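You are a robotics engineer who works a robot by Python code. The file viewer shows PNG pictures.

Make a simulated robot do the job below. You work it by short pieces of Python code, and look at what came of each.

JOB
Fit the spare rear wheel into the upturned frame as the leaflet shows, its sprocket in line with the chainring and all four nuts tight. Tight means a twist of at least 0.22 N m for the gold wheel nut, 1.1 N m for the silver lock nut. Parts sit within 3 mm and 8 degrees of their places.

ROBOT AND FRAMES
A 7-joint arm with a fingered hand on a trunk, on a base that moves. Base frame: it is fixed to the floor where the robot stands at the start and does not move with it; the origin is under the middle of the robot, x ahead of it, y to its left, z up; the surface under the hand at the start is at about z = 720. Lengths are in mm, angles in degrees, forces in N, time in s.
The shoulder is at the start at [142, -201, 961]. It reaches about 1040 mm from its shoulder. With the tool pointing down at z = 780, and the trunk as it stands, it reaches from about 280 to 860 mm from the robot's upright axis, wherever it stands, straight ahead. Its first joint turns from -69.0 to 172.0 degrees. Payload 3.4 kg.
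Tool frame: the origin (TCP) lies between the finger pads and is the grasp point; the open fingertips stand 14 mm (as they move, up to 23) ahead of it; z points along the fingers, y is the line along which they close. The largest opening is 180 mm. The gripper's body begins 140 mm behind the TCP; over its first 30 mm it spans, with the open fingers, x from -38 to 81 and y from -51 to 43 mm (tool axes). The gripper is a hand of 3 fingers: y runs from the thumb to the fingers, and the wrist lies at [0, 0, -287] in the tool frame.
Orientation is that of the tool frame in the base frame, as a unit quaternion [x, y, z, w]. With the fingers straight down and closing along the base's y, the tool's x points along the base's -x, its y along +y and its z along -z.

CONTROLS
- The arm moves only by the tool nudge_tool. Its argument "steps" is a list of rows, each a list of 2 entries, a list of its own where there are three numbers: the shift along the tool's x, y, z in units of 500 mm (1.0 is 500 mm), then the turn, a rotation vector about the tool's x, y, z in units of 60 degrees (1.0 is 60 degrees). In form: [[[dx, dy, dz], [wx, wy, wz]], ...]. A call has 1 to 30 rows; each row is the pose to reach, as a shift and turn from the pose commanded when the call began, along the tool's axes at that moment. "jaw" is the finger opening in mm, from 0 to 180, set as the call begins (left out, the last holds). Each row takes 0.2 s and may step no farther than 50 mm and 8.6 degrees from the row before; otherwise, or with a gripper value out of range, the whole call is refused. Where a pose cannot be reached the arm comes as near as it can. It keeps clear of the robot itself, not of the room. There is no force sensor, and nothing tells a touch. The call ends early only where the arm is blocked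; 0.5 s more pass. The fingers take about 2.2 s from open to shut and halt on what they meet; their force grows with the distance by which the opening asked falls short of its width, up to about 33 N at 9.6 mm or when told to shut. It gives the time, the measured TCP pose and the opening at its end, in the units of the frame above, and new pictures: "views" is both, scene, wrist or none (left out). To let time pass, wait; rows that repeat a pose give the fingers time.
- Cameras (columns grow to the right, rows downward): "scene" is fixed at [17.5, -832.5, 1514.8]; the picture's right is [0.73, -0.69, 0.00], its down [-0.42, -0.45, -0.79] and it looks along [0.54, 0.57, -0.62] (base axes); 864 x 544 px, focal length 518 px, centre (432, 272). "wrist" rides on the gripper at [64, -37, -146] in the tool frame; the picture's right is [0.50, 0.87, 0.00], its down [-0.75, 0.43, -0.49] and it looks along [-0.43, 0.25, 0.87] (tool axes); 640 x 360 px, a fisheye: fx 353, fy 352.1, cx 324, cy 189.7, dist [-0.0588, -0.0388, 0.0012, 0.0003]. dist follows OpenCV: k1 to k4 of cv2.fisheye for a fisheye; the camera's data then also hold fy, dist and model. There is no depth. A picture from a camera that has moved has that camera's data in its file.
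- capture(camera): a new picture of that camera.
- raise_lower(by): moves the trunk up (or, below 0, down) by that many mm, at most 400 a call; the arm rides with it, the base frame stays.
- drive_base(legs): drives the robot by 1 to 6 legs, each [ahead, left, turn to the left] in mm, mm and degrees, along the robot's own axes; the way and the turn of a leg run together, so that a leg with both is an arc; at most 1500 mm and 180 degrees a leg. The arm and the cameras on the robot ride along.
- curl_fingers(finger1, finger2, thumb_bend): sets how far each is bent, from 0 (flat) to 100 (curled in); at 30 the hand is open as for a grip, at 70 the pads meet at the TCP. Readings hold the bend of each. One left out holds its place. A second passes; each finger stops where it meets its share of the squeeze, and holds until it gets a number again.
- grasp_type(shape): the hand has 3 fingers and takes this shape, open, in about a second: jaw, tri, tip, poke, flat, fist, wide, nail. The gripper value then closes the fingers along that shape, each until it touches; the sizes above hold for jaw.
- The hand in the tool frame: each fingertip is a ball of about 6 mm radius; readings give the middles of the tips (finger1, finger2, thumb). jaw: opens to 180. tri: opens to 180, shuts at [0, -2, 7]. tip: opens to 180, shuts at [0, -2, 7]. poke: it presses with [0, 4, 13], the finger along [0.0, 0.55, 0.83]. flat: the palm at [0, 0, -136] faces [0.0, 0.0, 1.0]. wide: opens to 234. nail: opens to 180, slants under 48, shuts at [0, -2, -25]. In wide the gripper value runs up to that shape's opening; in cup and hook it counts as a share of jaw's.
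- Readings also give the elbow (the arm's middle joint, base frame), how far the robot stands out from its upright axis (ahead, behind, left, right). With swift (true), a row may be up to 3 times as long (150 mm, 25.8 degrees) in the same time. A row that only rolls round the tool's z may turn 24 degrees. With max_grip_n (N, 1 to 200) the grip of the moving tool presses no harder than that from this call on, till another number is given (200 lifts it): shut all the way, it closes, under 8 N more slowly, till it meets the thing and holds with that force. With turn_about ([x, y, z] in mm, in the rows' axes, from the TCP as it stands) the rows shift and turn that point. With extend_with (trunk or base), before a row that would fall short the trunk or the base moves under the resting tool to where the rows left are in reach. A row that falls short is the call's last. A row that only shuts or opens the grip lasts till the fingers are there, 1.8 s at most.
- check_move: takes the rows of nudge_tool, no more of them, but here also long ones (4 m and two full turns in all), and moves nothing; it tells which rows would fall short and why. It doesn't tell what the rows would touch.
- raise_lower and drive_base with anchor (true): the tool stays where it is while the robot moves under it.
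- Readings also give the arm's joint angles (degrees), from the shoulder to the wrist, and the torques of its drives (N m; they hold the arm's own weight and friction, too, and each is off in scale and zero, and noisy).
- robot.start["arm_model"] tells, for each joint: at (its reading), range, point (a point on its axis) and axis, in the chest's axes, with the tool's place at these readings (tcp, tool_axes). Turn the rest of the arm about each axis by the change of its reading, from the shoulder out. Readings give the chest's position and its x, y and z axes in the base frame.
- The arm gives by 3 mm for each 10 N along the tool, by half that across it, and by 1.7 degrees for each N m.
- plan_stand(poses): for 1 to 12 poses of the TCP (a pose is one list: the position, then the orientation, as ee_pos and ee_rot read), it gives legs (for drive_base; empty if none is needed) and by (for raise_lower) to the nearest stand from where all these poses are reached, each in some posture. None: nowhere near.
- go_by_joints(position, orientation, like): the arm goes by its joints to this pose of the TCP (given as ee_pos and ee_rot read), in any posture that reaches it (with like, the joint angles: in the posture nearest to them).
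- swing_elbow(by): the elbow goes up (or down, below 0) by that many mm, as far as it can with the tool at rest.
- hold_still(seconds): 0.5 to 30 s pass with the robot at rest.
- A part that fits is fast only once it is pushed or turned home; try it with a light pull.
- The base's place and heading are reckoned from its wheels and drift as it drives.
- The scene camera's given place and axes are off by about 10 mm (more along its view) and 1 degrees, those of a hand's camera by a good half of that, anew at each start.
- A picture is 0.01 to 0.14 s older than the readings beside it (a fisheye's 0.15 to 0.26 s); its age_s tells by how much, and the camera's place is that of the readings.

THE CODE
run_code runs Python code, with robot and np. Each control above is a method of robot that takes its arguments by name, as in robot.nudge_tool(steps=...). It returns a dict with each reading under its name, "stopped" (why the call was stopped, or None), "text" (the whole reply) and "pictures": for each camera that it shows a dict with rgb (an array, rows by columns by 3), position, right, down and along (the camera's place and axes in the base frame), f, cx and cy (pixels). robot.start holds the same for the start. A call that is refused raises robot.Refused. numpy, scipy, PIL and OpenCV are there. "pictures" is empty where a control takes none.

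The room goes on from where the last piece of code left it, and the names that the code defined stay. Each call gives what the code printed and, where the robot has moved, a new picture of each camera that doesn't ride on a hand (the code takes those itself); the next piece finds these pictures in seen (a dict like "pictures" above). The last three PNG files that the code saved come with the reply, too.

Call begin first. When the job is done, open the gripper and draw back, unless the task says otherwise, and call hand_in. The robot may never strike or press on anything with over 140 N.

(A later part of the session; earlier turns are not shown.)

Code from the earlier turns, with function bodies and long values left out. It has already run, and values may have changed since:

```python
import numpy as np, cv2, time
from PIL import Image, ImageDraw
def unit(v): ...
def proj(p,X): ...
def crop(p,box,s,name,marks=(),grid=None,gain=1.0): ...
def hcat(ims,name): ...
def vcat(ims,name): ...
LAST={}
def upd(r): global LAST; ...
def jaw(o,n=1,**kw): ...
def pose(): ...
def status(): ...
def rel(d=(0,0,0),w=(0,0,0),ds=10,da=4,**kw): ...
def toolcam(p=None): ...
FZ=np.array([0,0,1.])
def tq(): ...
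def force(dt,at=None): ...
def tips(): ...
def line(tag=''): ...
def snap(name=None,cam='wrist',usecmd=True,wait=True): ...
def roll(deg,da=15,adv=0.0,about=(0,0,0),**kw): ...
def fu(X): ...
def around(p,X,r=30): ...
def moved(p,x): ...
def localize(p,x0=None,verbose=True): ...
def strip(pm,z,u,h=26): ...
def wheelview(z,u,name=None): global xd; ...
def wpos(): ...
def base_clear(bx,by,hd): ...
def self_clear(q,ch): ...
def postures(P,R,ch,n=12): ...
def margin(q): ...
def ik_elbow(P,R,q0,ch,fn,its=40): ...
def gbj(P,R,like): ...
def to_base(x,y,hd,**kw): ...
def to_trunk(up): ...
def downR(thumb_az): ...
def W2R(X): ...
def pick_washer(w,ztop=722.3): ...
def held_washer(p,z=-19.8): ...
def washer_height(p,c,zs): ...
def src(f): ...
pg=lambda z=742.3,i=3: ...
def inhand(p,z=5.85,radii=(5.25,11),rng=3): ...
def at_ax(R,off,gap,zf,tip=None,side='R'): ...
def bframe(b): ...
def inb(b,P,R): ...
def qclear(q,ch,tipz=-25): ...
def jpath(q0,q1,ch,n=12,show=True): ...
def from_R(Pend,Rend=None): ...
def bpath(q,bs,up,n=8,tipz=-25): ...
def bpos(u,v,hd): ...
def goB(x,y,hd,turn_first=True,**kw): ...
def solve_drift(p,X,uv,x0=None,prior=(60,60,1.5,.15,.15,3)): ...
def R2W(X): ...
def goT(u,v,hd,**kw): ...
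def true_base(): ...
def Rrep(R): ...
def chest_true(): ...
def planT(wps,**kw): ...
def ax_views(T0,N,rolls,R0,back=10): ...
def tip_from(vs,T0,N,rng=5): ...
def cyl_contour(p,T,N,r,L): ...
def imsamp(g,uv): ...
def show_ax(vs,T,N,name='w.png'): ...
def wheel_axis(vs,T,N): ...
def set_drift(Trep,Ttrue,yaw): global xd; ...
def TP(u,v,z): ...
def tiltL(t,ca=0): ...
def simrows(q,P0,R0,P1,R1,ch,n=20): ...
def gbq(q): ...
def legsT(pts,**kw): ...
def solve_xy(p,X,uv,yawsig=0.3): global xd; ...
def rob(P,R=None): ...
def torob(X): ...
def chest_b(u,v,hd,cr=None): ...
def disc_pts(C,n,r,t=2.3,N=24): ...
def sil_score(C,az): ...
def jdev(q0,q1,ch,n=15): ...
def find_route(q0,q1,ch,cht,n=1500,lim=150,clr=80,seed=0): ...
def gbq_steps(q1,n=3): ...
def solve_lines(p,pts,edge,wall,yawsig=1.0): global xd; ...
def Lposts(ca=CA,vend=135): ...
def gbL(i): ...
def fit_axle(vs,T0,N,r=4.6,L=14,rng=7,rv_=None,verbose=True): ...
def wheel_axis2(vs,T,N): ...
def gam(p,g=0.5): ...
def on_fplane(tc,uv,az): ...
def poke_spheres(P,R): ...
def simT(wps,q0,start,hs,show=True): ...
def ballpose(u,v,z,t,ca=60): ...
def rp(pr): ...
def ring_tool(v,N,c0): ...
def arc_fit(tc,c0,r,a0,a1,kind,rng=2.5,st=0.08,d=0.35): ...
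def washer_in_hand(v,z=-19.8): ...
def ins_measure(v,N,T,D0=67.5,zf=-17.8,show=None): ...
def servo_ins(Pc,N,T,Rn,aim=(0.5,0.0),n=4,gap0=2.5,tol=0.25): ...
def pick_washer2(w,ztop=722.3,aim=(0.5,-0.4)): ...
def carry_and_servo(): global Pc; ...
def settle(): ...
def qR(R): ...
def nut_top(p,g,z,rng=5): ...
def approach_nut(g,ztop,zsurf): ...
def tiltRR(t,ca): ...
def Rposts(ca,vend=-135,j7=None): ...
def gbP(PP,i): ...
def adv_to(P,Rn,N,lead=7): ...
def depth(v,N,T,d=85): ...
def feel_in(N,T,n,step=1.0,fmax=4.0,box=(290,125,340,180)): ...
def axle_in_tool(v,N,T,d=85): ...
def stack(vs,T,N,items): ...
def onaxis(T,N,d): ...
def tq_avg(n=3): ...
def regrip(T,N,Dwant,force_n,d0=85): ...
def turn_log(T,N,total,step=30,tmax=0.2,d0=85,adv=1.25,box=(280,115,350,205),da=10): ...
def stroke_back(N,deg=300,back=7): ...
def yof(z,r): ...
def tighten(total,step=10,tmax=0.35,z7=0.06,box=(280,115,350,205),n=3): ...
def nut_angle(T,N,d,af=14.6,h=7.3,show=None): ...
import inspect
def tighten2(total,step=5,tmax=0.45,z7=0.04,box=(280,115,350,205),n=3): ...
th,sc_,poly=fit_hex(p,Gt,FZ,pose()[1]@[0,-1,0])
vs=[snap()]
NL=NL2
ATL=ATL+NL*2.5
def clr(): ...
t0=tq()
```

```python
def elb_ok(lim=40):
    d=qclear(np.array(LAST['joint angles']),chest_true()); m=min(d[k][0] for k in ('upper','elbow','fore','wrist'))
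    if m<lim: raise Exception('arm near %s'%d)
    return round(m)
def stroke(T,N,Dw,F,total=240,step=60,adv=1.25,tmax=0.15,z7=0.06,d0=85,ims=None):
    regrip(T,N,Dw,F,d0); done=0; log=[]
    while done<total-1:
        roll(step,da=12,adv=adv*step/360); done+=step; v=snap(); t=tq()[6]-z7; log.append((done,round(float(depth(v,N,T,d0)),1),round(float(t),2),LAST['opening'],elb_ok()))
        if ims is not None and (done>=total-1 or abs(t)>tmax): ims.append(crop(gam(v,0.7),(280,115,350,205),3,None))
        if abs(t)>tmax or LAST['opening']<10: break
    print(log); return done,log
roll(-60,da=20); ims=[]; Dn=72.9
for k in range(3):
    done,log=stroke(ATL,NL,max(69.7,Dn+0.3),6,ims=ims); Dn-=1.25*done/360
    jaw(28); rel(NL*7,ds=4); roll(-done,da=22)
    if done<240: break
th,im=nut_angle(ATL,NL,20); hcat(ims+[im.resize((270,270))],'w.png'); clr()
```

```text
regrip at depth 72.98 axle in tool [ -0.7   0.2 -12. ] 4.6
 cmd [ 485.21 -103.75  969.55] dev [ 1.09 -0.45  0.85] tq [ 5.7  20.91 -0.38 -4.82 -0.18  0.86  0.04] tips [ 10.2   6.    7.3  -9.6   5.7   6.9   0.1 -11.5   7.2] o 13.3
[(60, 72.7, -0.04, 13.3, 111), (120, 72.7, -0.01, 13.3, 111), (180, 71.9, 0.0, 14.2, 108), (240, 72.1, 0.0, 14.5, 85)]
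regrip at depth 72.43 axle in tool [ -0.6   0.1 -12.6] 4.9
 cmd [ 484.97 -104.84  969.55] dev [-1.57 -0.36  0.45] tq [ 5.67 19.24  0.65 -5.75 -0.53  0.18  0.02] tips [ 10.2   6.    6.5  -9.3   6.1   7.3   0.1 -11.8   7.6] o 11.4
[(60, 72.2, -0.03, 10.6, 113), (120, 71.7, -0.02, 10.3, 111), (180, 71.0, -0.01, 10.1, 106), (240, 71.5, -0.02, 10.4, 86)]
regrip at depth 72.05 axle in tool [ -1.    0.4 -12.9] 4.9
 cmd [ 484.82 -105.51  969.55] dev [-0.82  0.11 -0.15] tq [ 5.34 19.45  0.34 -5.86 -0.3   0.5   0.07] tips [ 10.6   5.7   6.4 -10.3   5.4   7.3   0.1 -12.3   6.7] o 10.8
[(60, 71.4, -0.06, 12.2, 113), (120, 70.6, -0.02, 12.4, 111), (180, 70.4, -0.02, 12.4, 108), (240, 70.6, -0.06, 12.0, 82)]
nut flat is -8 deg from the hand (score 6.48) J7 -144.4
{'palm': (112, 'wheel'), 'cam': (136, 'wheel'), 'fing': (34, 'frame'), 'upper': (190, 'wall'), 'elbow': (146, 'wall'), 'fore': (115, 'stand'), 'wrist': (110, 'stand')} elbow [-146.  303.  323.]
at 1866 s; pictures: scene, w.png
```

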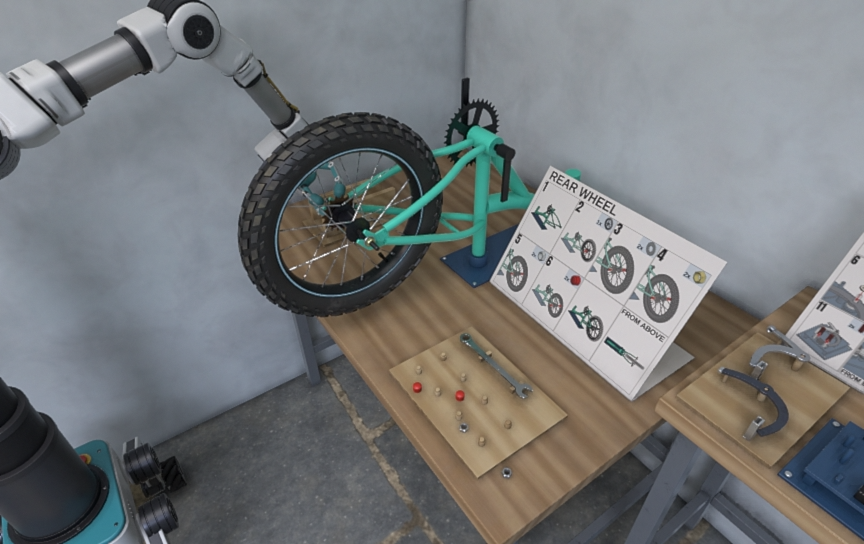

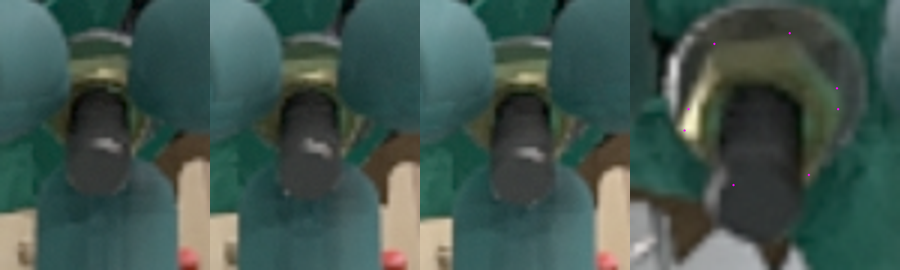

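```python
ims=[]; roll(-4,da=5)
for k,(Dw,adv) in enumerate(((70.6,1.25),(69.8,0.3),(69.6,0),(69.5,0),(69.4,0))):
    done,log=stroke(ATL,NL,Dw,7,ims=ims,adv=adv,step=40 if k>1 else 60,tmax=0.10,z7=0.045)
    if done<240 or abs(log[-1][2])>0.10: break
    jaw(28); rel(NL*7,ds=4); roll(-done,da=22)
hcat(ims,'w.png'); clr(); status()
```

```text
regrip at depth 71.73 axle in tool [ -0.3  -0.7 -13.3] 5.5
 cmd [ 484.57 -106.63  969.55] dev [ 0.23 -0.47 -0.15] tq [ 5.28 19.81  0.14 -5.11 -0.48  0.59  0.09] tips [ 10.    6.2   7.6  -9.6   5.8   6.8  -0.2 -11.2   7.5] o 10.3
[(60, 70.7, 0.03, 10.6, 111), (120, 70.1, 0.06, 11.6, 111), (180, 69.7, 0.09, 12.0, 106), (240, 70.1, 0.07, 10.7, 86)]
regrip at depth 69.41 axle in tool [ -0.8  -0.1 -15.6] 5.3
 cmd [ 484.16 -108.45  969.56] dev [0.34 0.35 0.34] tq [ 5.12 20.12 -0.35 -4.87 -0.44  0.67  0.06] tips [  9.    5.9   8.7 -10.4   6.6   6.5   0.3 -12.4   6.8] o 11.0
[(60, 69.8, 0.03, 10.2, 112), (120, 69.6, 0.09, 10.3, 113), (180, 69.3, 0.01, 9.7, 107)]
{'palm': (103, 'wheel'), 'cam': (127, 'wheel'), 'fing': (25, 'frame'), 'upper': (150, 'wall'), 'elbow': (107, 'wall'), 'fore': (117, 'stand'), 'wrist': (111, 'stand')} elbow [-162.  342.  326.]
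t 1895.1 pos [ 485.  -109.2  970.1] z [-0.21 -0.98  0.  ] y [-0.85  0.19  0.49] dev [ 0.87 -0.61  0.54] [-0.12  0.32  0.32] open 9.7 q [-36.5, 118.4, -52.4, 80.2, -71.8, 93.7, 29.7] elbow [380.9, 174.9, 1295.4]
at 1895 s; pictures: scene, w.png
```

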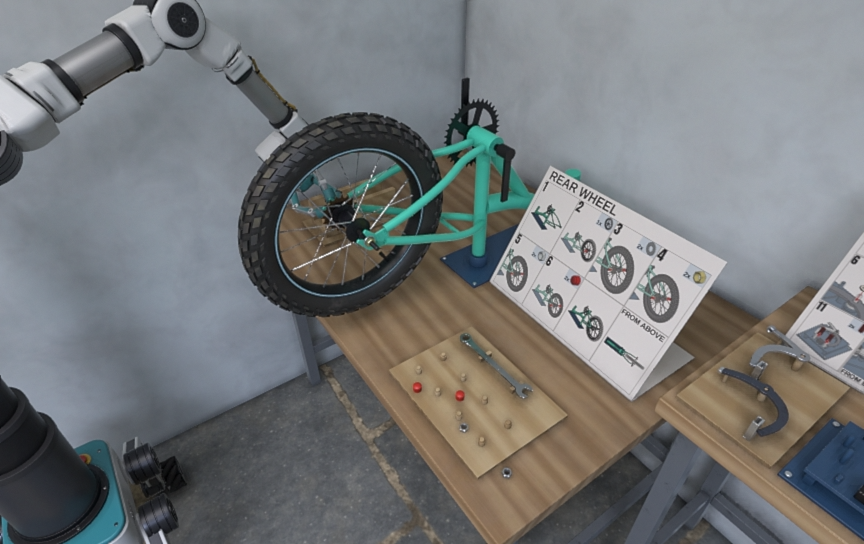

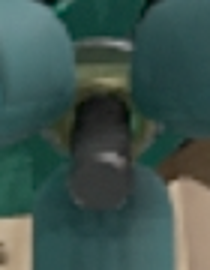

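```python
v=snap(); a=crop(gam(v,0.7),(275,105,355,205),5,None); line(); sA=robot.capture(camera='scene')['pictures']['scene']
jaw(28); rel(NL*12,ds=4); th,im=nut_angle(ATL,NL,21); hcat([a,im],'w.png'); v=snap(); crop(gam(v,0.8),(0,0,640,360),2,'a.png')
```

```text
cmd [ 484.13 -108.59  969.56] dev [ 0.87 -0.61  0.54] tq [ 5.53 16.1  -1.89 -5.27 -0.43  0.37  0.05] tips [  8.8   5.1   7.1 -10.5   5.6   6.1   0.2 -10.6   6.4] o 9.7
nut flat is 0 deg from the hand (score 6.17) J7 29.4
at 1898 s; pictures: scene, w.png, a.png
```

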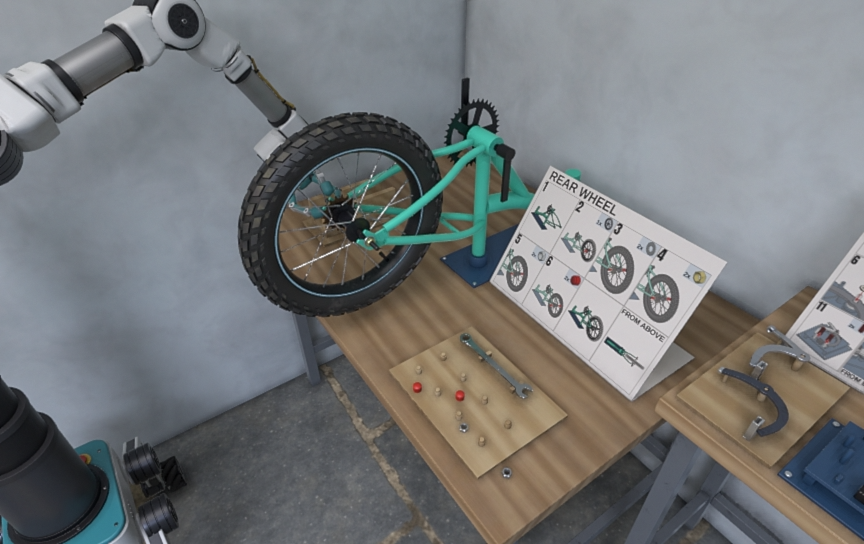

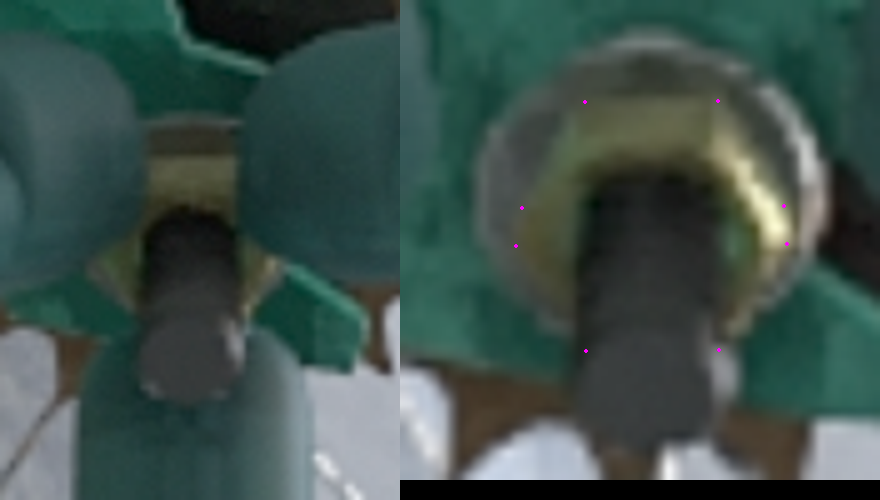

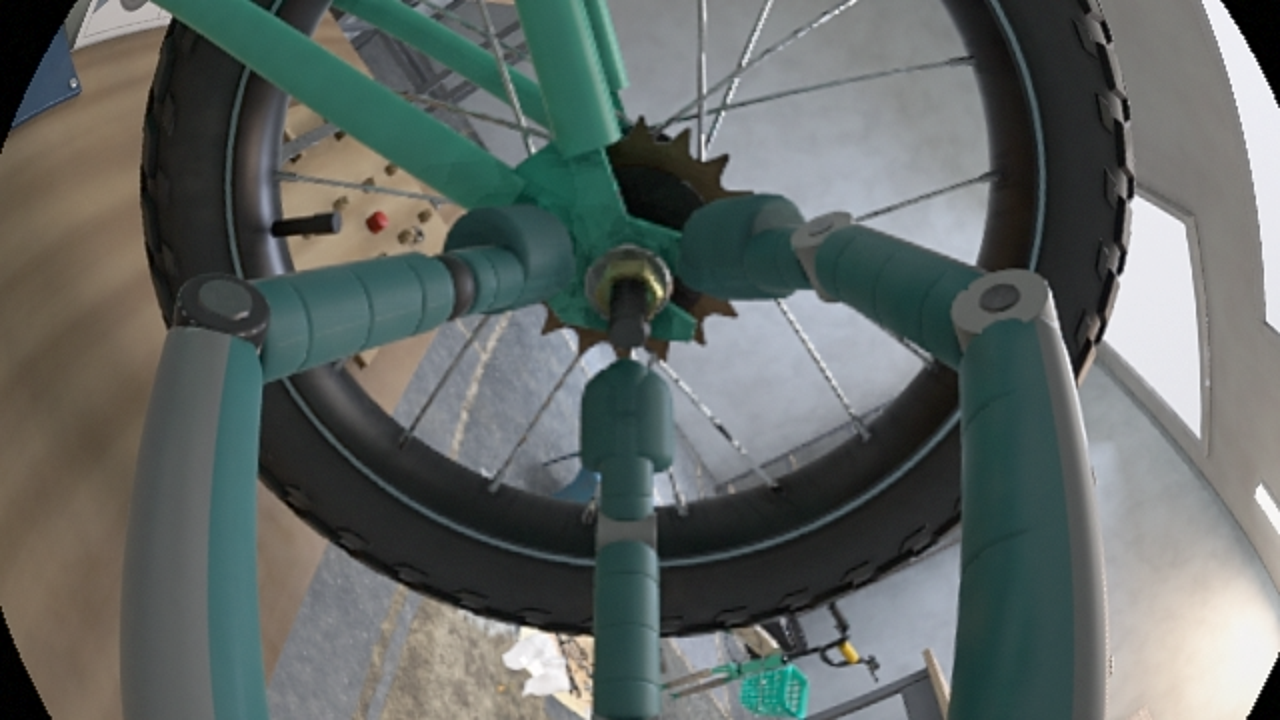

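```python
def stroke(T,N,Dw,F,total=240,step=60,adv=1.25,tmax=0.15,z7=0.06,d0=85,ims=None,n=1):
    regrip(T,N,Dw,F,d0); done=0; log=[]
    while done<total-1:
        roll(step,da=12,adv=adv*step/360); done+=step; v=snap(); t=tq_avg(n)[6]-z7; r=float(np.linalg.norm(tips()[:,:2],axis=1).mean()); log.append((done,round(float(depth(v,N,T,d0)),1),round(float(t),2),round(r,1),elb_ok()))
        if ims is not None and (done>=total-1 or abs(t)>tmax): ims.append(crop(gam(v,0.7),(280,115,350,205),3,None))
        if abs(t)>tmax or r<9.8 or LAST['opening']<7: break
    print(log); return done,log
ims=[]; roll(-180,da=22)
for k in range(3):
    done,log=stroke(ATL,NL,69.7,7,ims=ims,adv=0,step=40,tmax=0.11,z7=0.045,n=2)
    if done<240 or abs(log[-1][2])>0.11: break
    jaw(28); rel(NL*7,ds=4); roll(-done,da=22)
hcat(ims,'w.png'); clr(); status()
```

```text
regrip at depth 69.8 axle in tool [ -1.1  -0.9 -15.2] 5.4
 cmd [ 484.27 -107.96  969.56] dev [1.73 1.06 0.34] tq [ 5.52 20.54 -0.53 -5.07 -0.43  0.22  0.06] tips [ 10.9   5.6   7.9 -10.6   6.2   6.7   0.3 -12.    7.7] o 9.9
[(40, 69.9, 0.02, 11.7, 111), (80, 69.8, 0.03, 11.9, 112), (120, 69.9, 0.04, 11.7, 112), (160, 69.7, 0.08, 11.6, 113), (200, 69.5, 0.14, 11.6, 100)]
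{'palm': (104, 'wheel'), 'cam': (130, 'wheel'), 'fing': (26, 'frame'), 'upper': (143, 'wall'), 'elbow': (100, 'wall'), 'fore': (117, 'stand'), 'wrist': (110, 'stand')} elbow [-163.  347.  329.]
t 1916.8 pos [ 483.9 -106.4  969.7] z [-0.22 -0.98  0.  ] y [-0.96  0.22  0.16] dev [-0.37  1.56  0.14] [-0.01  0.28 -0.18] open 8.4 q [-39.3, 119.0, -51.7, 79.8, -69.8, 92.5, 49.1] elbow [381.2, 179.6, 1298.2]
at 1917 s; pictures: scene, w.png
```

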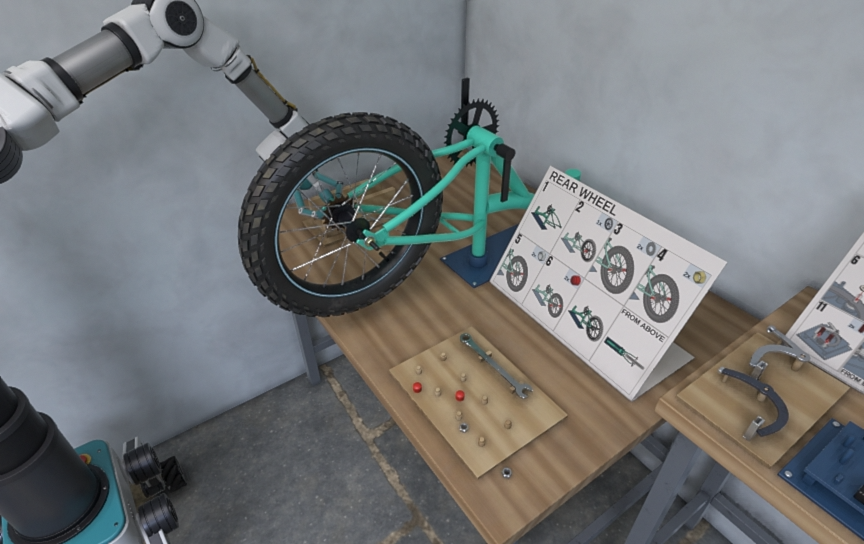

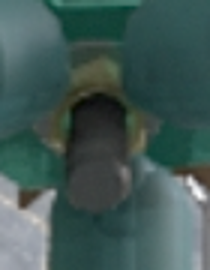

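```python
def tighten2(total,step=5,tmax=0.45,z7=0.04,box=(280,115,350,205),n=3):
    done=0; ims=[]; log=[]
    while done<total-1:
        roll(step,da=5); done+=step; v=snap(); t=tq_avg(n)[6]-z7; tp=tips(); r=np.linalg.norm(tp[:,:2],axis=1)
        ims.append(crop(gam(v,0.7),box,3,None)); log.append((done,round(float(t),2),np.round(r).astype(int).tolist()))
        if abs(t)>tmax or r.min()<8.5 or r.max()>14.2: break
    print(log); elb_ok(); return done,ims
def flats(T,N,d,target):
    """fingers open and clear: roll so that the fingers face the flats, near joint 7 = target"""
    th,im=nut_angle(T,N,d); j=LAST['joint angles'][6]+th; k=round((target-j)/60); roll(th+60*k,da=20); th2,im=nut_angle(T,N,d)
    if abs(th2)>4: roll(th2,da=10)
    return im
jaw(28); rel(NL*9,ds=4); flats(ATL,NL,22.4,-100); j0=LAST['joint angles'][6]
regrip(ATL,NL,69.4,10); rel(-NL*0.6); jaw(0,1,max_grip_n=15)
done,ims=tighten2(150,step=10,tmax=0.42)
jaw(28); rel(NL*9,ds=4); th,im=nut_angle(ATL,NL,22.4); print('hand turned',done); hcat(ims[-6:]+[im.resize((270,270))],'w.png')
```

```text
nut flat is -17 deg from the hand (score 5.33) J7 49.1
nut flat is 1 deg from the hand (score 5.23) J7 -85.7
regrip at depth 69.78 axle in tool [ -0.9  -0.5 -15.2] 4.8
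 cmd [ 484.32 -107.74  969.56] dev [ 0.78 -0.46  1.14] tq [ 5.97 19.75 -0.39 -5.41 -0.51  0.43  0.09] tips [ 10.9   6.8   7.1  -9.1   5.8   6.7  -0.2 -12.    7.4] o 12.1
[(10, 0.11, [11, 11, 12]), (20, 0.19, [11, 12, 12]), (30, 0.21, [11, 11, 12]), (40, 0.22, [11, 11, 12]), (50, 0.22, [11, 11, 12]), (60, 0.27, [12, 13, 12]), (70, 0.01, [15, 11, 11])]
nut flat is 27 deg from the hand (score 4.49) J7 -16.5
hand turned 70
at 1947 s; pictures: scene, w.png
```

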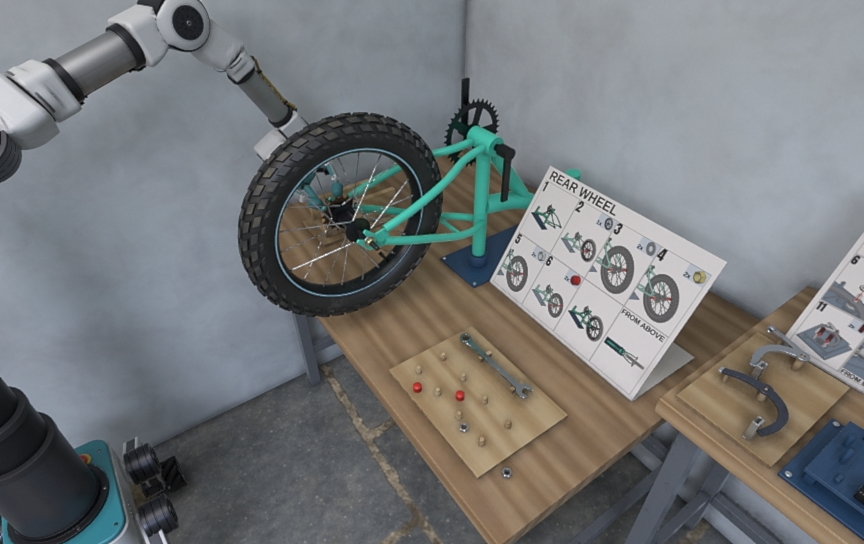

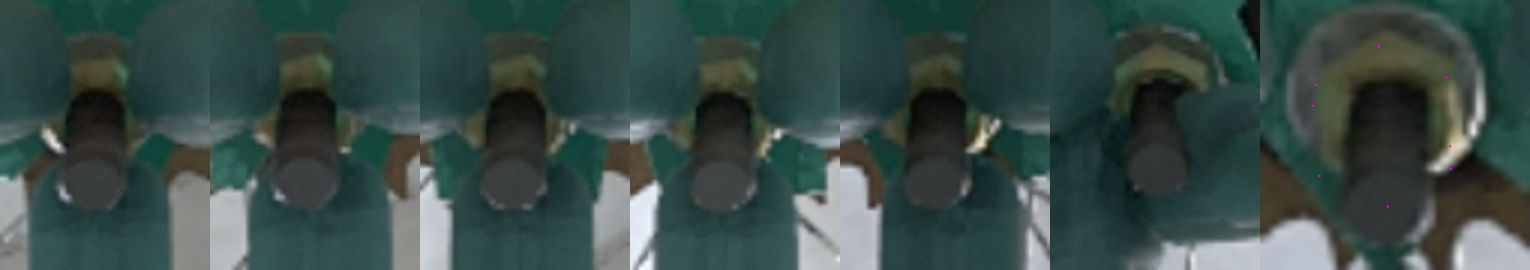

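```python
def tight_round(T,N,F,target=-90,total=120,pre=1.0,tmax=0.45,Dw=69.4,d=22.4,step=8):
    flats(T,N,d,target); regrip(T,N,Dw,10); rel(-N*pre); jaw(0,1,max_grip_n=F); line()
    done,ims=tighten2(total,step=step,tmax=tmax)
    jaw(28); rel(N*9,ds=4); th,im=nut_angle(T,N,d); lag=(-th)%60; print('hand turned',done,'nut about',done-lag); hcat(ims[-6:]+[im.resize((270,270))],'w.png')
tight_round(ATL,NL,21)
```

```text
nut flat is -1 deg from the hand (score 4.72) J7 -16.5
nut flat is -29 deg from the hand (score 4.21) J7 -76.7
regrip at depth 69.06 axle in tool [ -1.    0.3 -15.9] 4.9
 cmd [ 484.14 -108.54  969.56] dev [-0.94  1.24 -0.06] tq [ 5.46 18.86 -0.5  -4.93 -0.28  0.37  0.14] tips [ 10.    5.6   7.2  -9.5   5.7   7.8  -0.1 -12.2   7.1] o 10.3
 cmd [ 483.93 -109.51  969.56] dev [-0.83  2.01 -0.06] tq [ 5.27 19.42 -0.97 -5.04 -0.79  0.    0.08] tips [ 10.    5.6   7.2  -9.2   6.5   6.7   0.4 -12.    6.8] o 10.9
[(8, 0.08, [11, 10, 12]), (16, 0.31, [11, 10, 12]), (24, 0.38, [11, 11, 12]), (32, 0.06, [25, 23, 1])]
nut flat is -13 deg from the hand (score 4.63) J7 -74.1
hand turned 32 nut about 19.0
at 1968 s; pictures: scene, w.png
```

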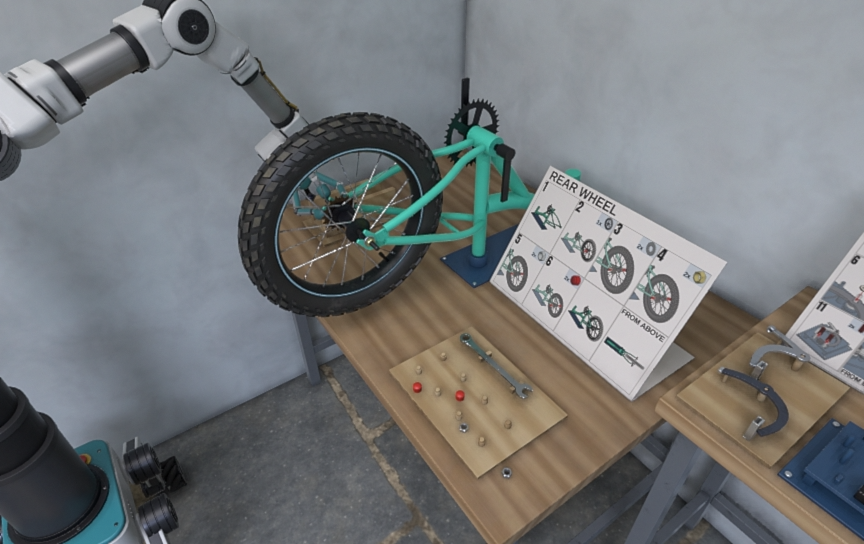

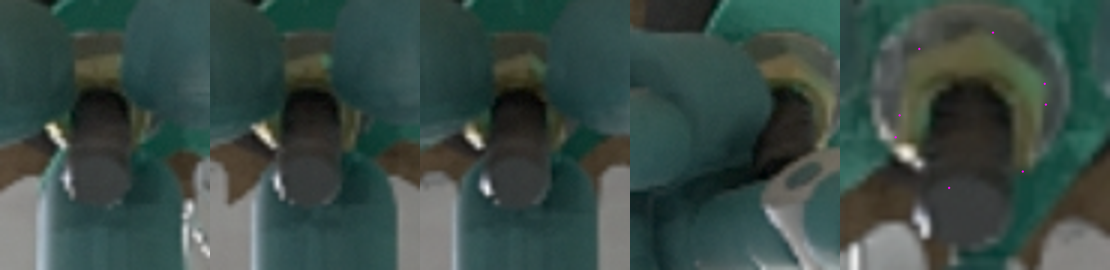

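```python
def nut_angle(T,N,d,af=14.6,h=7.3,show=None,d0=85,v=None,quiet=False):
    if v is None:
        ps=[snap() for _ in range(2)]; v=dict(ps[0]); v['rgb']=np.mean([q['rgb'].astype(float) for q in ps],0).astype(np.uint8)
    tc=toolcam(v); D=depth(v,N,T,d0); c=v['R'].T@(T-v['P']); c[2]=D-d0
    top=c+[0,0,d]; g=cv2.GaussianBlur(gam(v,0.7)['rgb'].astype(np.float32),(0,0),0.5); yel=((g[...,0]+g[...,1])/2-g[...,2])/(g.mean(2)+20)*100
    g=np.dstack([g,yel*2]); best=[]
    cd=unit([64,-37,0]); e2=np.array([0.5,0.866,0])
    for th in np.arange(-30,30,2.0):
        sc=-1e9
        for dz in (-2,-1,0,1,2):
          for dl in (-1.2,-.8,-.4,0,.4,.8,1.2):
            a=np.radians(th+30+60*np.arange(6)); cs=(np.cos(a)[:,None]*cd+np.sin(a)[:,None]*e2)*af/np.sqrt(3)+top+e2*dl
            uv=proj(tc,np.vstack([cs+[0,0,dz+1],cs+[0,0,dz+h]])); hl=cv2.convexHull(uv.astype(np.float32))[:,0]; cen=hl.mean(0); Xs=[];Ns=[]
            for i in range(len(hl)):
                p0_,p1_=hl[i],hl[(i+1)%len(hl)]; L=np.linalg.norm(p1_-p0_); n=np.array([p1_[1]-p0_[1],p0_[0]-p1_[0]])/(L+1e-9); n*=np.sign(n@(p0_-cen))
                k=max(int(L),1); X=p0_+(p1_-p0_)*((np.arange(k)+.5)/k)[:,None]; X=X[X[:,1]<cen[1]+8]; Xs.append(X); Ns.append(np.tile(n,(len(X),1)))
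            X=np.vstack(Xs); n=np.vstack(Ns); df=imsamp(g,X-1.2*n)-imsamp(g,X+1.2*n)
            s=np.mean(np.sign(df[:,3])*np.sqrt(np.abs(df[:,3])))+0.3*np.mean(np.sqrt(np.linalg.norm(df[:,:3],axis=1)))
            if s>sc: sc=s; hb=hl
        best.append((sc,th,hb))
    sc,th,hb=max(best,key=lambda b:b[0])
    if not quiet: print('nut flat is %.0f deg from the hand (score %.2f)'%(th,sc), 'J7',LAST['joint angles'][6])
    im=crop(gam(v,0.7),around(v,T-N*18,30),8,show,marks=list(hb)); return th,im
def hand_az(N):
    """roll of the hand about the axle, from its pose (+ = tighten)"""
    R=pose()[1]; z=R[:,2]; a=unit(np.cross(FZ,z)); b=np.cross(z,a); return np.degrees(np.arctan2(R[:,0]@b,R[:,0]@a))
ims=[]
for d in (0,20,20,20):
    if d: roll(d,da=20)
    th,im=nut_angle(ATL,NL,22.4); print('  abs',round((hand_az(NL)+th)%60,1)); ims.append(im.resize((360,360)))
hcat(ims,'w.png')
```

```text
Traceback (most recent call last):
  File "code277", line 30, in <module>
    th,im=nut_angle(ATL,NL,22.4); print('  abs',round((hand_az(NL)+th)%60,1)); ims.append(im.resize((360,360)))
          ~~~~~~~~~^^^^^^^^^^^^^
  File "code277", line 18, in nut_angle
    s=np.mean(np.sign(df[:,3])*np.sqrt(np.abs(df[:,3])))+0.3*np.mean(np.sqrt(np.linalg.norm(df[:,:3],axis=1)))
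                      ~~^^^^^
IndexError: index 3 is out of bounds for axis 1 with size 3
at 1968 s; pictures: none, as the robot has not moved
```

```python
s_=inspect.getsource(nut_angle).replace("g=np.dstack([g,yel*2])","g=np.dstack([g.mean(2),g[...,1]-g[...,0],yel*2])").replace("df[:,3]","df[:,2]").replace("df[:,:3]","df[:,:2]")
exec(s_); NA_SRC=s_
ims=[]
for d in (0,20,20,20):
    if d: roll(d,da=20)
    th,im=nut_angle(ATL,NL,22.4); print('  abs',round((hand_az(NL)+th)%60,1)); ims.append(im.resize((360,360)))
hcat(ims,'w.png')
```

```text
nut flat is -16 deg from the hand (score 5.89) J7 -74.1
  abs 0.0
nut flat is 16 deg from the hand (score 5.70) J7 -54.3
  abs 52.0
nut flat is -4 deg from the hand (score 5.67) J7 -34.3
  abs 52.0
nut flat is -22 deg from the hand (score 5.68) J7 -14.5
  abs 54.0
at 1972 s; pictures: scene, w.png
```

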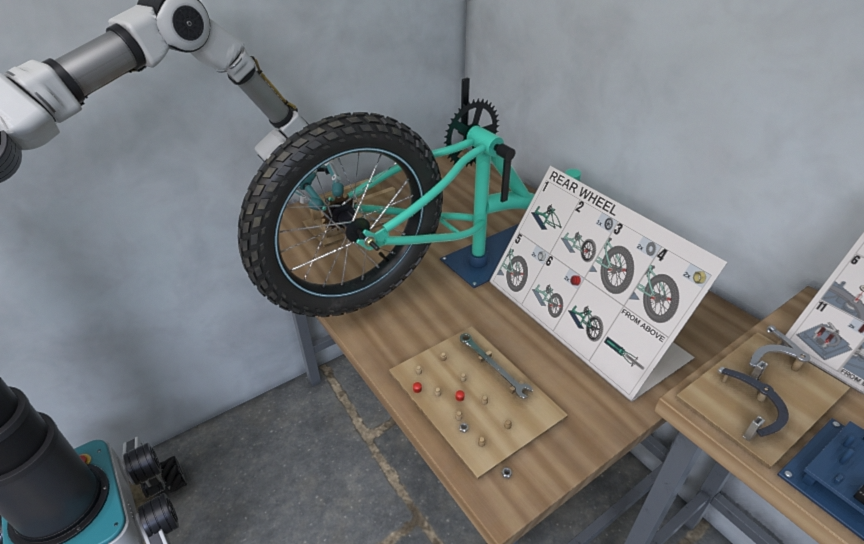

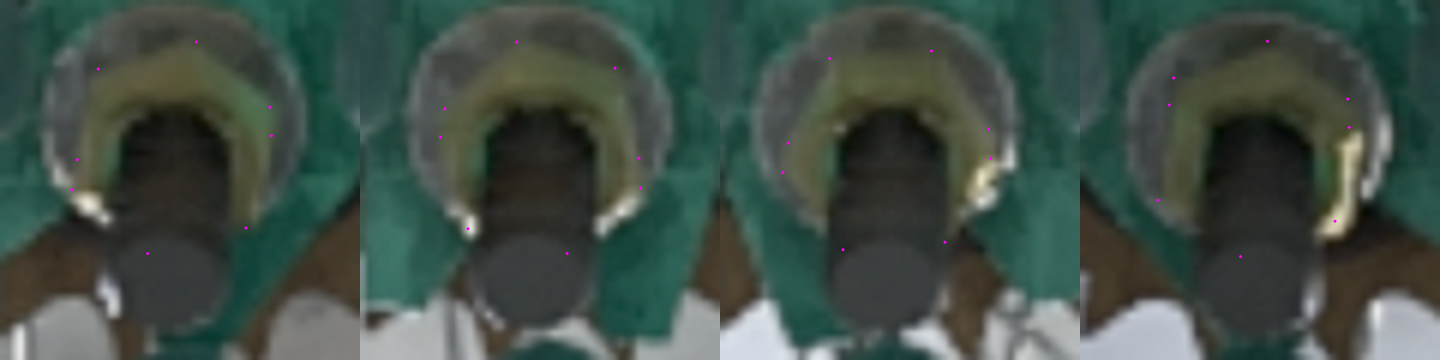

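```python
def nut_abs(T,N,d,rolls=(0,-20,-20)):
    A=[]; ims=[]
    for r_ in rolls:
        if r_: roll(r_,da=20)
        th,im=nut_angle(T,N,d,quiet=True); A.append(hand_az(N)+th); ims.append(im.resize((270,270)))
    a=np.degrees(np.angle(np.mean(np.exp(1j*np.radians(np.array(A)*6)))))/6%60; print('nut abs',np.round(np.array(A)%60),'->',round(a,1)); return a,ims
def to_flats(a,N,target):
    d=(a-hand_az(N)+30)%60-30; j=LAST['joint angles'][6]+d; roll(d+60*round((target-j)/60),da=20)
def tight_round(T,N,F,a0,target=-60,total=120,pre=1.0,tmax=0.5,Dw=69.4,d=22.4,step=6):
    to_flats(a0,N,target); regrip(T,N,Dw,10); rel(-N*pre); jaw(0,1,max_grip_n=F); line()
    done,ims=tighten2(total,step=step,tmax=tmax)
    jaw(28); rel(N*9,ds=4); a,i2=nut_abs(T,N,d); print('hand turned',done,'nut turned (mod 60)',round((a-a0+10)%60-10)); hcat(ims[-4:]+i2,'w.png'); return a
aL=tight_round(ATL,NL,26,54,pre=1.0)
```

```text
regrip at depth 69.72 axle in tool [  1.5   3.  -15.3] 4.0
 cmd [ 484.3  -107.85  969.56] dev [ 1.6  -0.15 -0.06] tq [ 6.39 17.86 -0.61 -5.38 -0.2   0.5   0.13] tips [  9.3   4.6   7.3 -10.6   6.1   6.9   0.2 -12.    6.8] o 13.0
 cmd [ 484.08 -108.83  969.56] dev [ 0.22  0.13 -1.06] tq [ 5.41 17.25 -0.68 -5.29 -0.29  0.44  0.11] tips [  9.3   4.6   7.3  -9.6   6.2   7.1   0.1 -11.4   6.1] o 13.6
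[(6, 0.14, [10, 12, 9]), (12, 0.26, [10, 12, 9]), (18, 0.48, [10, 12, 11]), (24, 0.13, [28, 28, 2])]
nut abs [6. 2. 4.] -> 4.0
hand turned 24 nut turned (mod 60) 10
at 1994 s; pictures: scene, w.png
```

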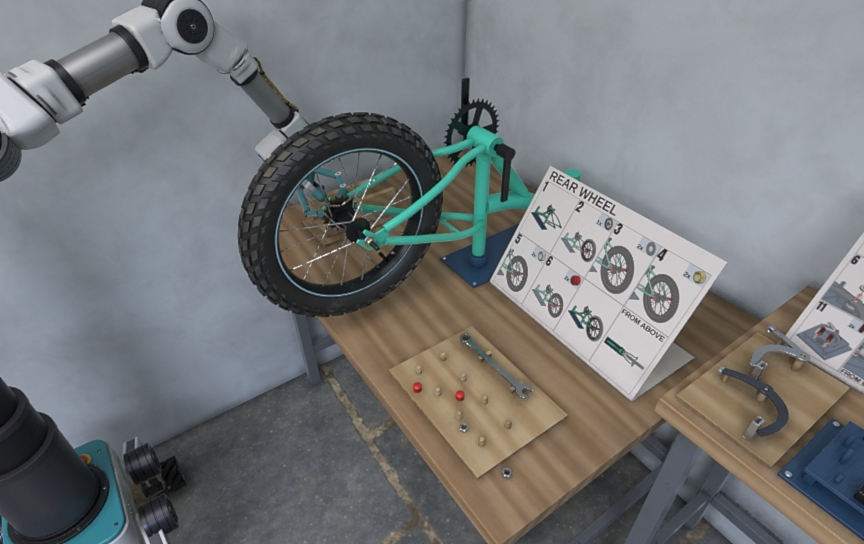

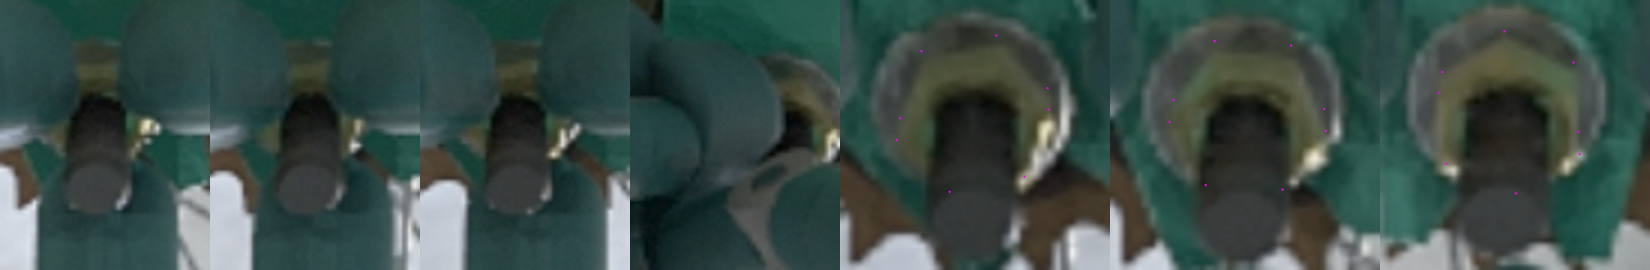

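```python
aL=tight_round(ATL,NL,23,aL,pre=0.8,step=5); aL=tight_round(ATL,NL,23,aL,pre=0.8,step=5,target=-110)
```

```text
regrip at depth 70.32 axle in tool [ -0.4   0.1 -14.7] 5.1
 cmd [ 484.34 -107.68  969.56] dev [ 0.66  0.18 -0.26] tq [ 5.8  18.73 -0.48 -5.34 -0.2   0.48  0.07] tips [  9.6   6.4   6.4 -10.1   5.9   7.3  -0.1 -11.6   6.6] o 12.5
 cmd [ 484.16 -108.46  969.56] dev [-0.46 -0.24 -0.76] tq [ 5.33 18.93 -0.42 -4.68 -0.33  0.38  0.1 ] tips [  9.8   5.9   6.4 -10.1   5.9   7.3  -0.2 -11.    6.3] o 12.9
[(5, 0.05, [11, 11, 10]), (10, 0.08, [10, 11, 10]), (15, 0.18, [11, 11, 10]), (20, 0.3, [11, 11, 10]), (25, 0.39, [11, 11, 11]), (30, 0.47, [12, 11, 11]), (35, 0.08, [27, 23, 0])]
nut abs [29. 23. 25.] -> 25.7
hand turned 35 nut turned (mod 60) 22
regrip at depth 69.72 axle in tool [ -1.2  -0.7 -15.3] 4.7
 cmd [ 484.23 -108.15  969.56] dev [ 0.37  0.25 -0.06] tq [ 5.51 20.17 -1.1  -4.96 -0.65  0.65  0.1 ] tips [  9.4   6.5   7.5  -9.    5.9   8.3   0.4 -12.4   8.6] o 8.8
 cmd [ 484.06 -108.93  969.56] dev [ 0.44  0.63 -0.16] tq [ 4.8  20.21 -2.22 -5.27 -1.18  0.94  0.07] tips [  9.4   4.8   6.9  -9.    4.4   7.2   0.  -10.5   7.3] o 10.6
[(5, 0.08, [12, 11, 12]), (10, 0.17, [11, 11, 12]), (15, 0.25, [10, 11, 12]), (20, 0.27, [11, 10, 12]), (25, 0.22, [11, 11, 12]), (30, 0.17, [11, 11, 12]), (35, 0.24, [11, 11, 12]), (40, 0.33, [10, 10, 12]), (45, 0.43, [10, 11, 12]), (50, -0.05, [29, 26, 1])]
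nut abs [48. 52. 52.] -> 50.3
hand turned 50 nut turned (mod 60) 25
at 2057 s; pictures: scene, w.png
```

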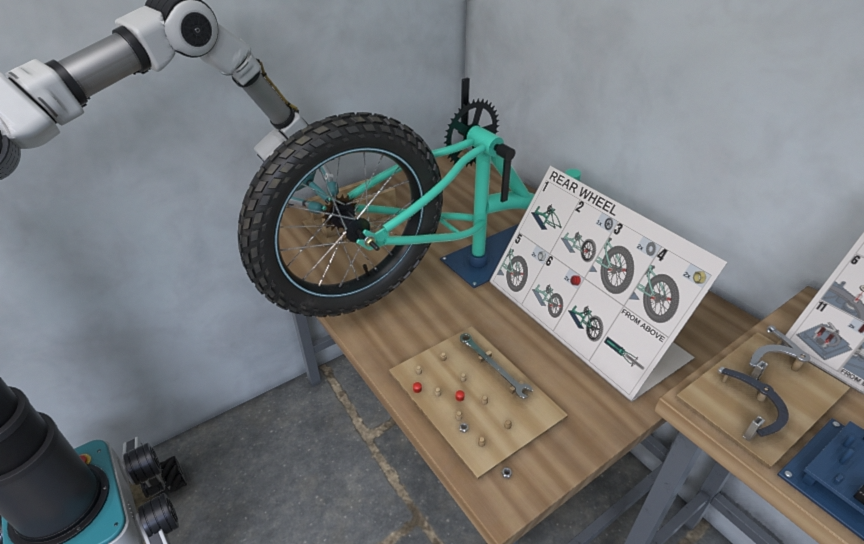

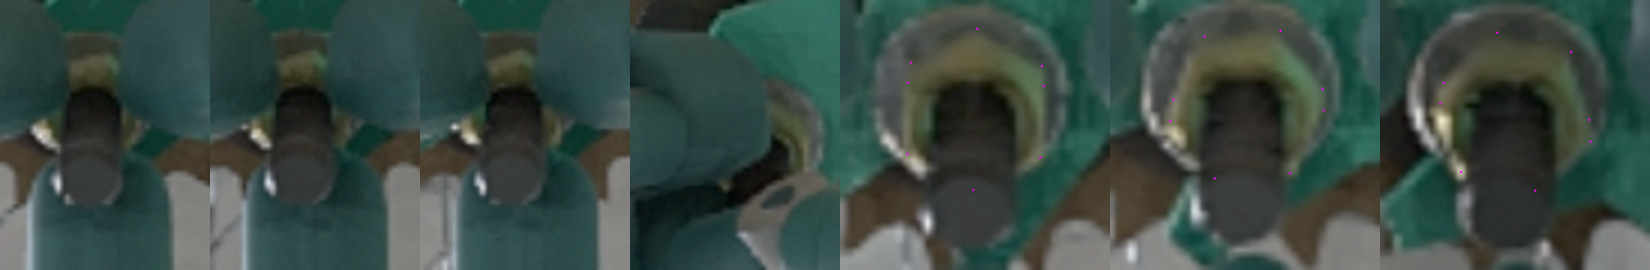

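```python
sB=robot.capture(camera='scene')['pictures']['scene']
hcat([crop(s,(255,130,445,320),3,None,gain=1.3) for s in (sc_ if isinstance(sc_,dict) else sA,sA,sB)],'a.png')
def valve_az(v,T,N):
    """polar strip of the rim's inside, angle 0 = straight down, + = clockwise seen from this side"""
    c=T-N*105; z=-N; b=np.cross(z,-FZ); A=np.radians(np.arange(-180,180,0.25)); rr=np.arange(85,150,0.5)
    X=c+rr[:,None,None]*(np.cos(A)[None,:,None]*-FZ+np.sin(A)[None,:,None]*b); uv=proj(v,X.reshape(-1,3))
    im=imsamp(gam(v,0.7)['rgb'].astype(np.float32),uv).reshape(len(rr),len(A),3); im=Image.fromarray(np.clip(im,0,255).astype(np.uint8)); d=ImageDraw.Draw(im)
    for a in range(-180,180,10): x=(a+180)*4; d.line([x,0,x,6],fill=(255,255,0)); 
    for a in range(-180,180,30): d.text(((a+180)*4+2,6),str(a),fill=(255,255,0))
    return im
vN=snap(); vcat([valve_az(v_,ATL,NL) for v_ in (vs[0],vs[3],v,vN)],'w.png'); status()
```

```text
t 2057.4 pos [486.4 -99.6 969.2] z [-0.22 -0.98  0.  ] y [ 0.97 -0.21  0.1 ] dev [ 0.39  0.55 -0.34] [-0.1  -0.11  0.11] open 27.7 q [-27.6, 113.9, -51.5, 78.8, -79.0, 101.4, -113.7] elbow [385.5, 137.9, 1293.3]
at 2057 s; pictures: a.png, w.png
```

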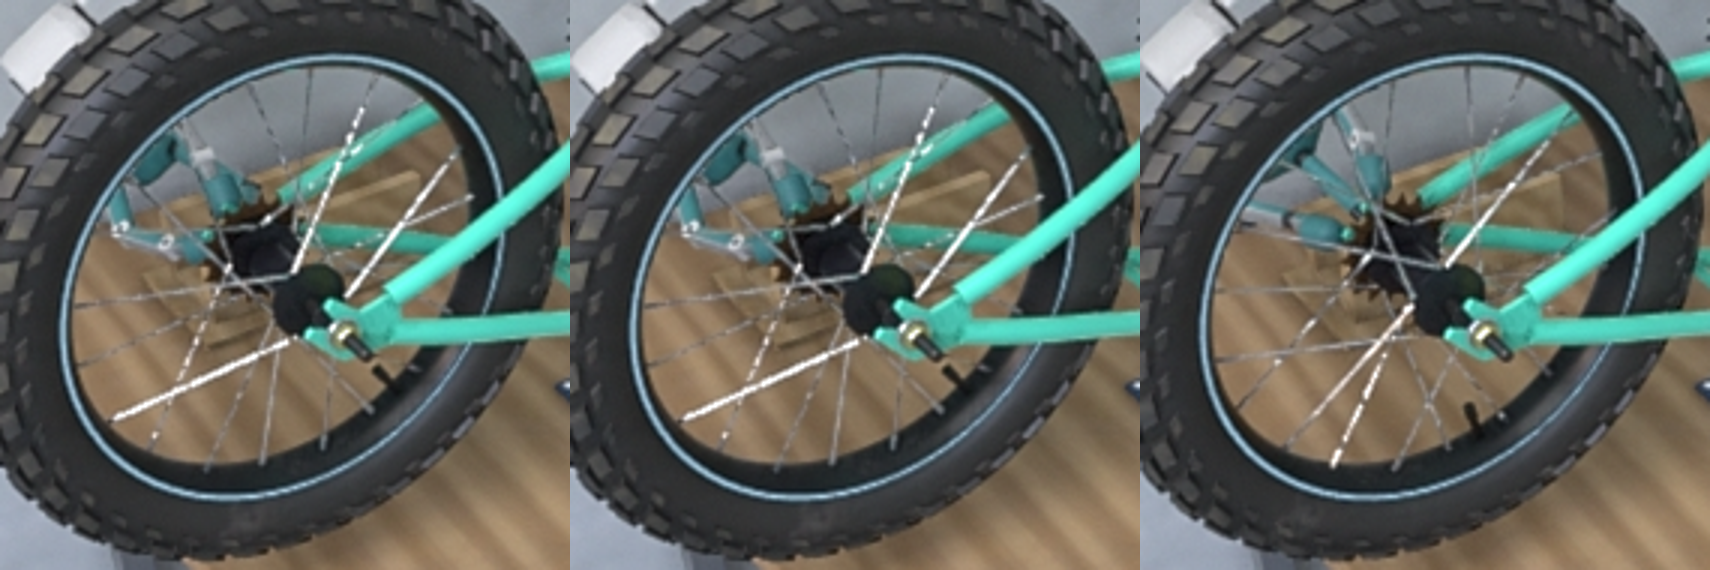

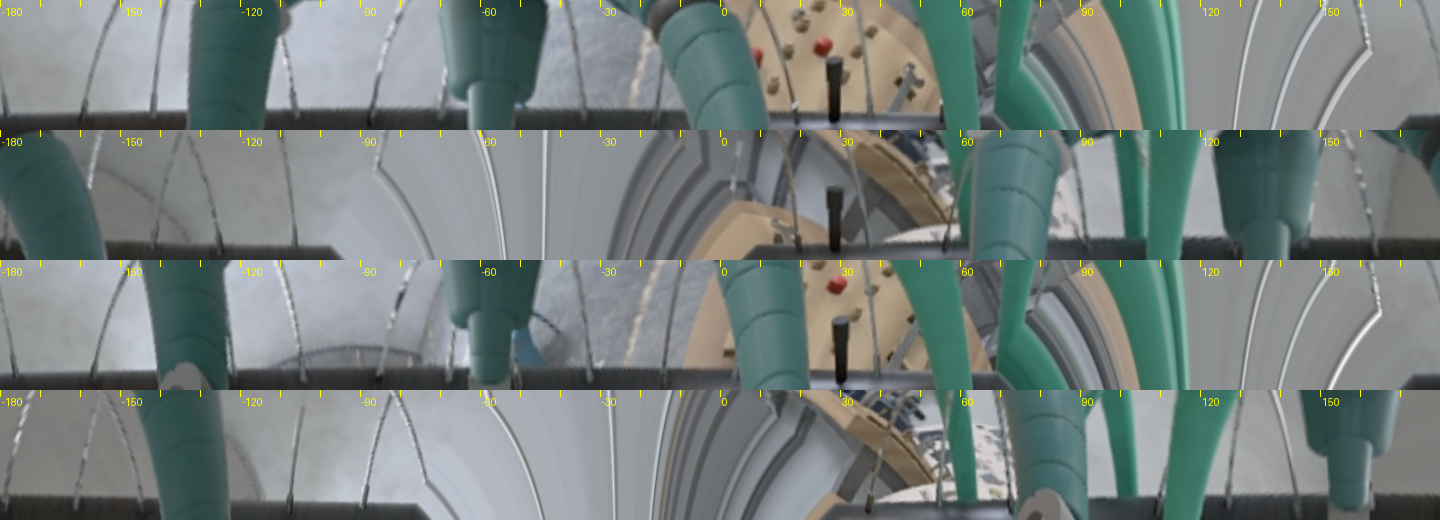

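```python
def wheel_pic(): return crop(robot.capture(camera='scene')['pictures']['scene'],(270,140,430,310),2,None,gain=1.3)
w0=wheel_pic(); upd(robot.hold_still(seconds=3)); w1=wheel_pic()
to_flats(aL,NL,0); th,im0=nut_angle(ATL,NL,22.4); v0=snap(); regrip(ATL,NL,69.6,14)
done,ims=tighten2(60,step=4,tmax=0.29,n=4)
jaw(28); rel(NL*9,ds=4); a,i2=nut_abs(ATL,NL,22.4); print('before',aL,'after',a); w2=wheel_pic()
vcat([hcat(ims[-4:]+i2,None),hcat([w0,w1,w2],None),valve_az(v0,ATL,NL),valve_az(snap(),ATL,NL)],'w.png')
```

```text
nut flat is -4 deg from the hand (score 5.57) J7 19.6
regrip at depth 69.89 axle in tool [ -0.3   0.9 -15.1] 4.1
 cmd [ 484.31 -107.8   969.56] dev [-0.11 -0.9  -0.26] tq [ 6.92 17.22 -1.32 -5.56 -0.22  0.6   0.06] tips [  8.4   4.3   7.1  -9.7   5.9   7.4  -0.6 -10.6   5.5] o 12.5
[(4, 0.12, [10, 11, 11]), (8, 0.21, [10, 12, 11]), (12, 0.27, [11, 13, 11]), (16, 0.31, [11, 13, 11])]
nut abs [58. 44. 46.] -> 49.3
before 50.33101169556718 after 49.33101169556715
at 2084 s; pictures: scene, w.png
```

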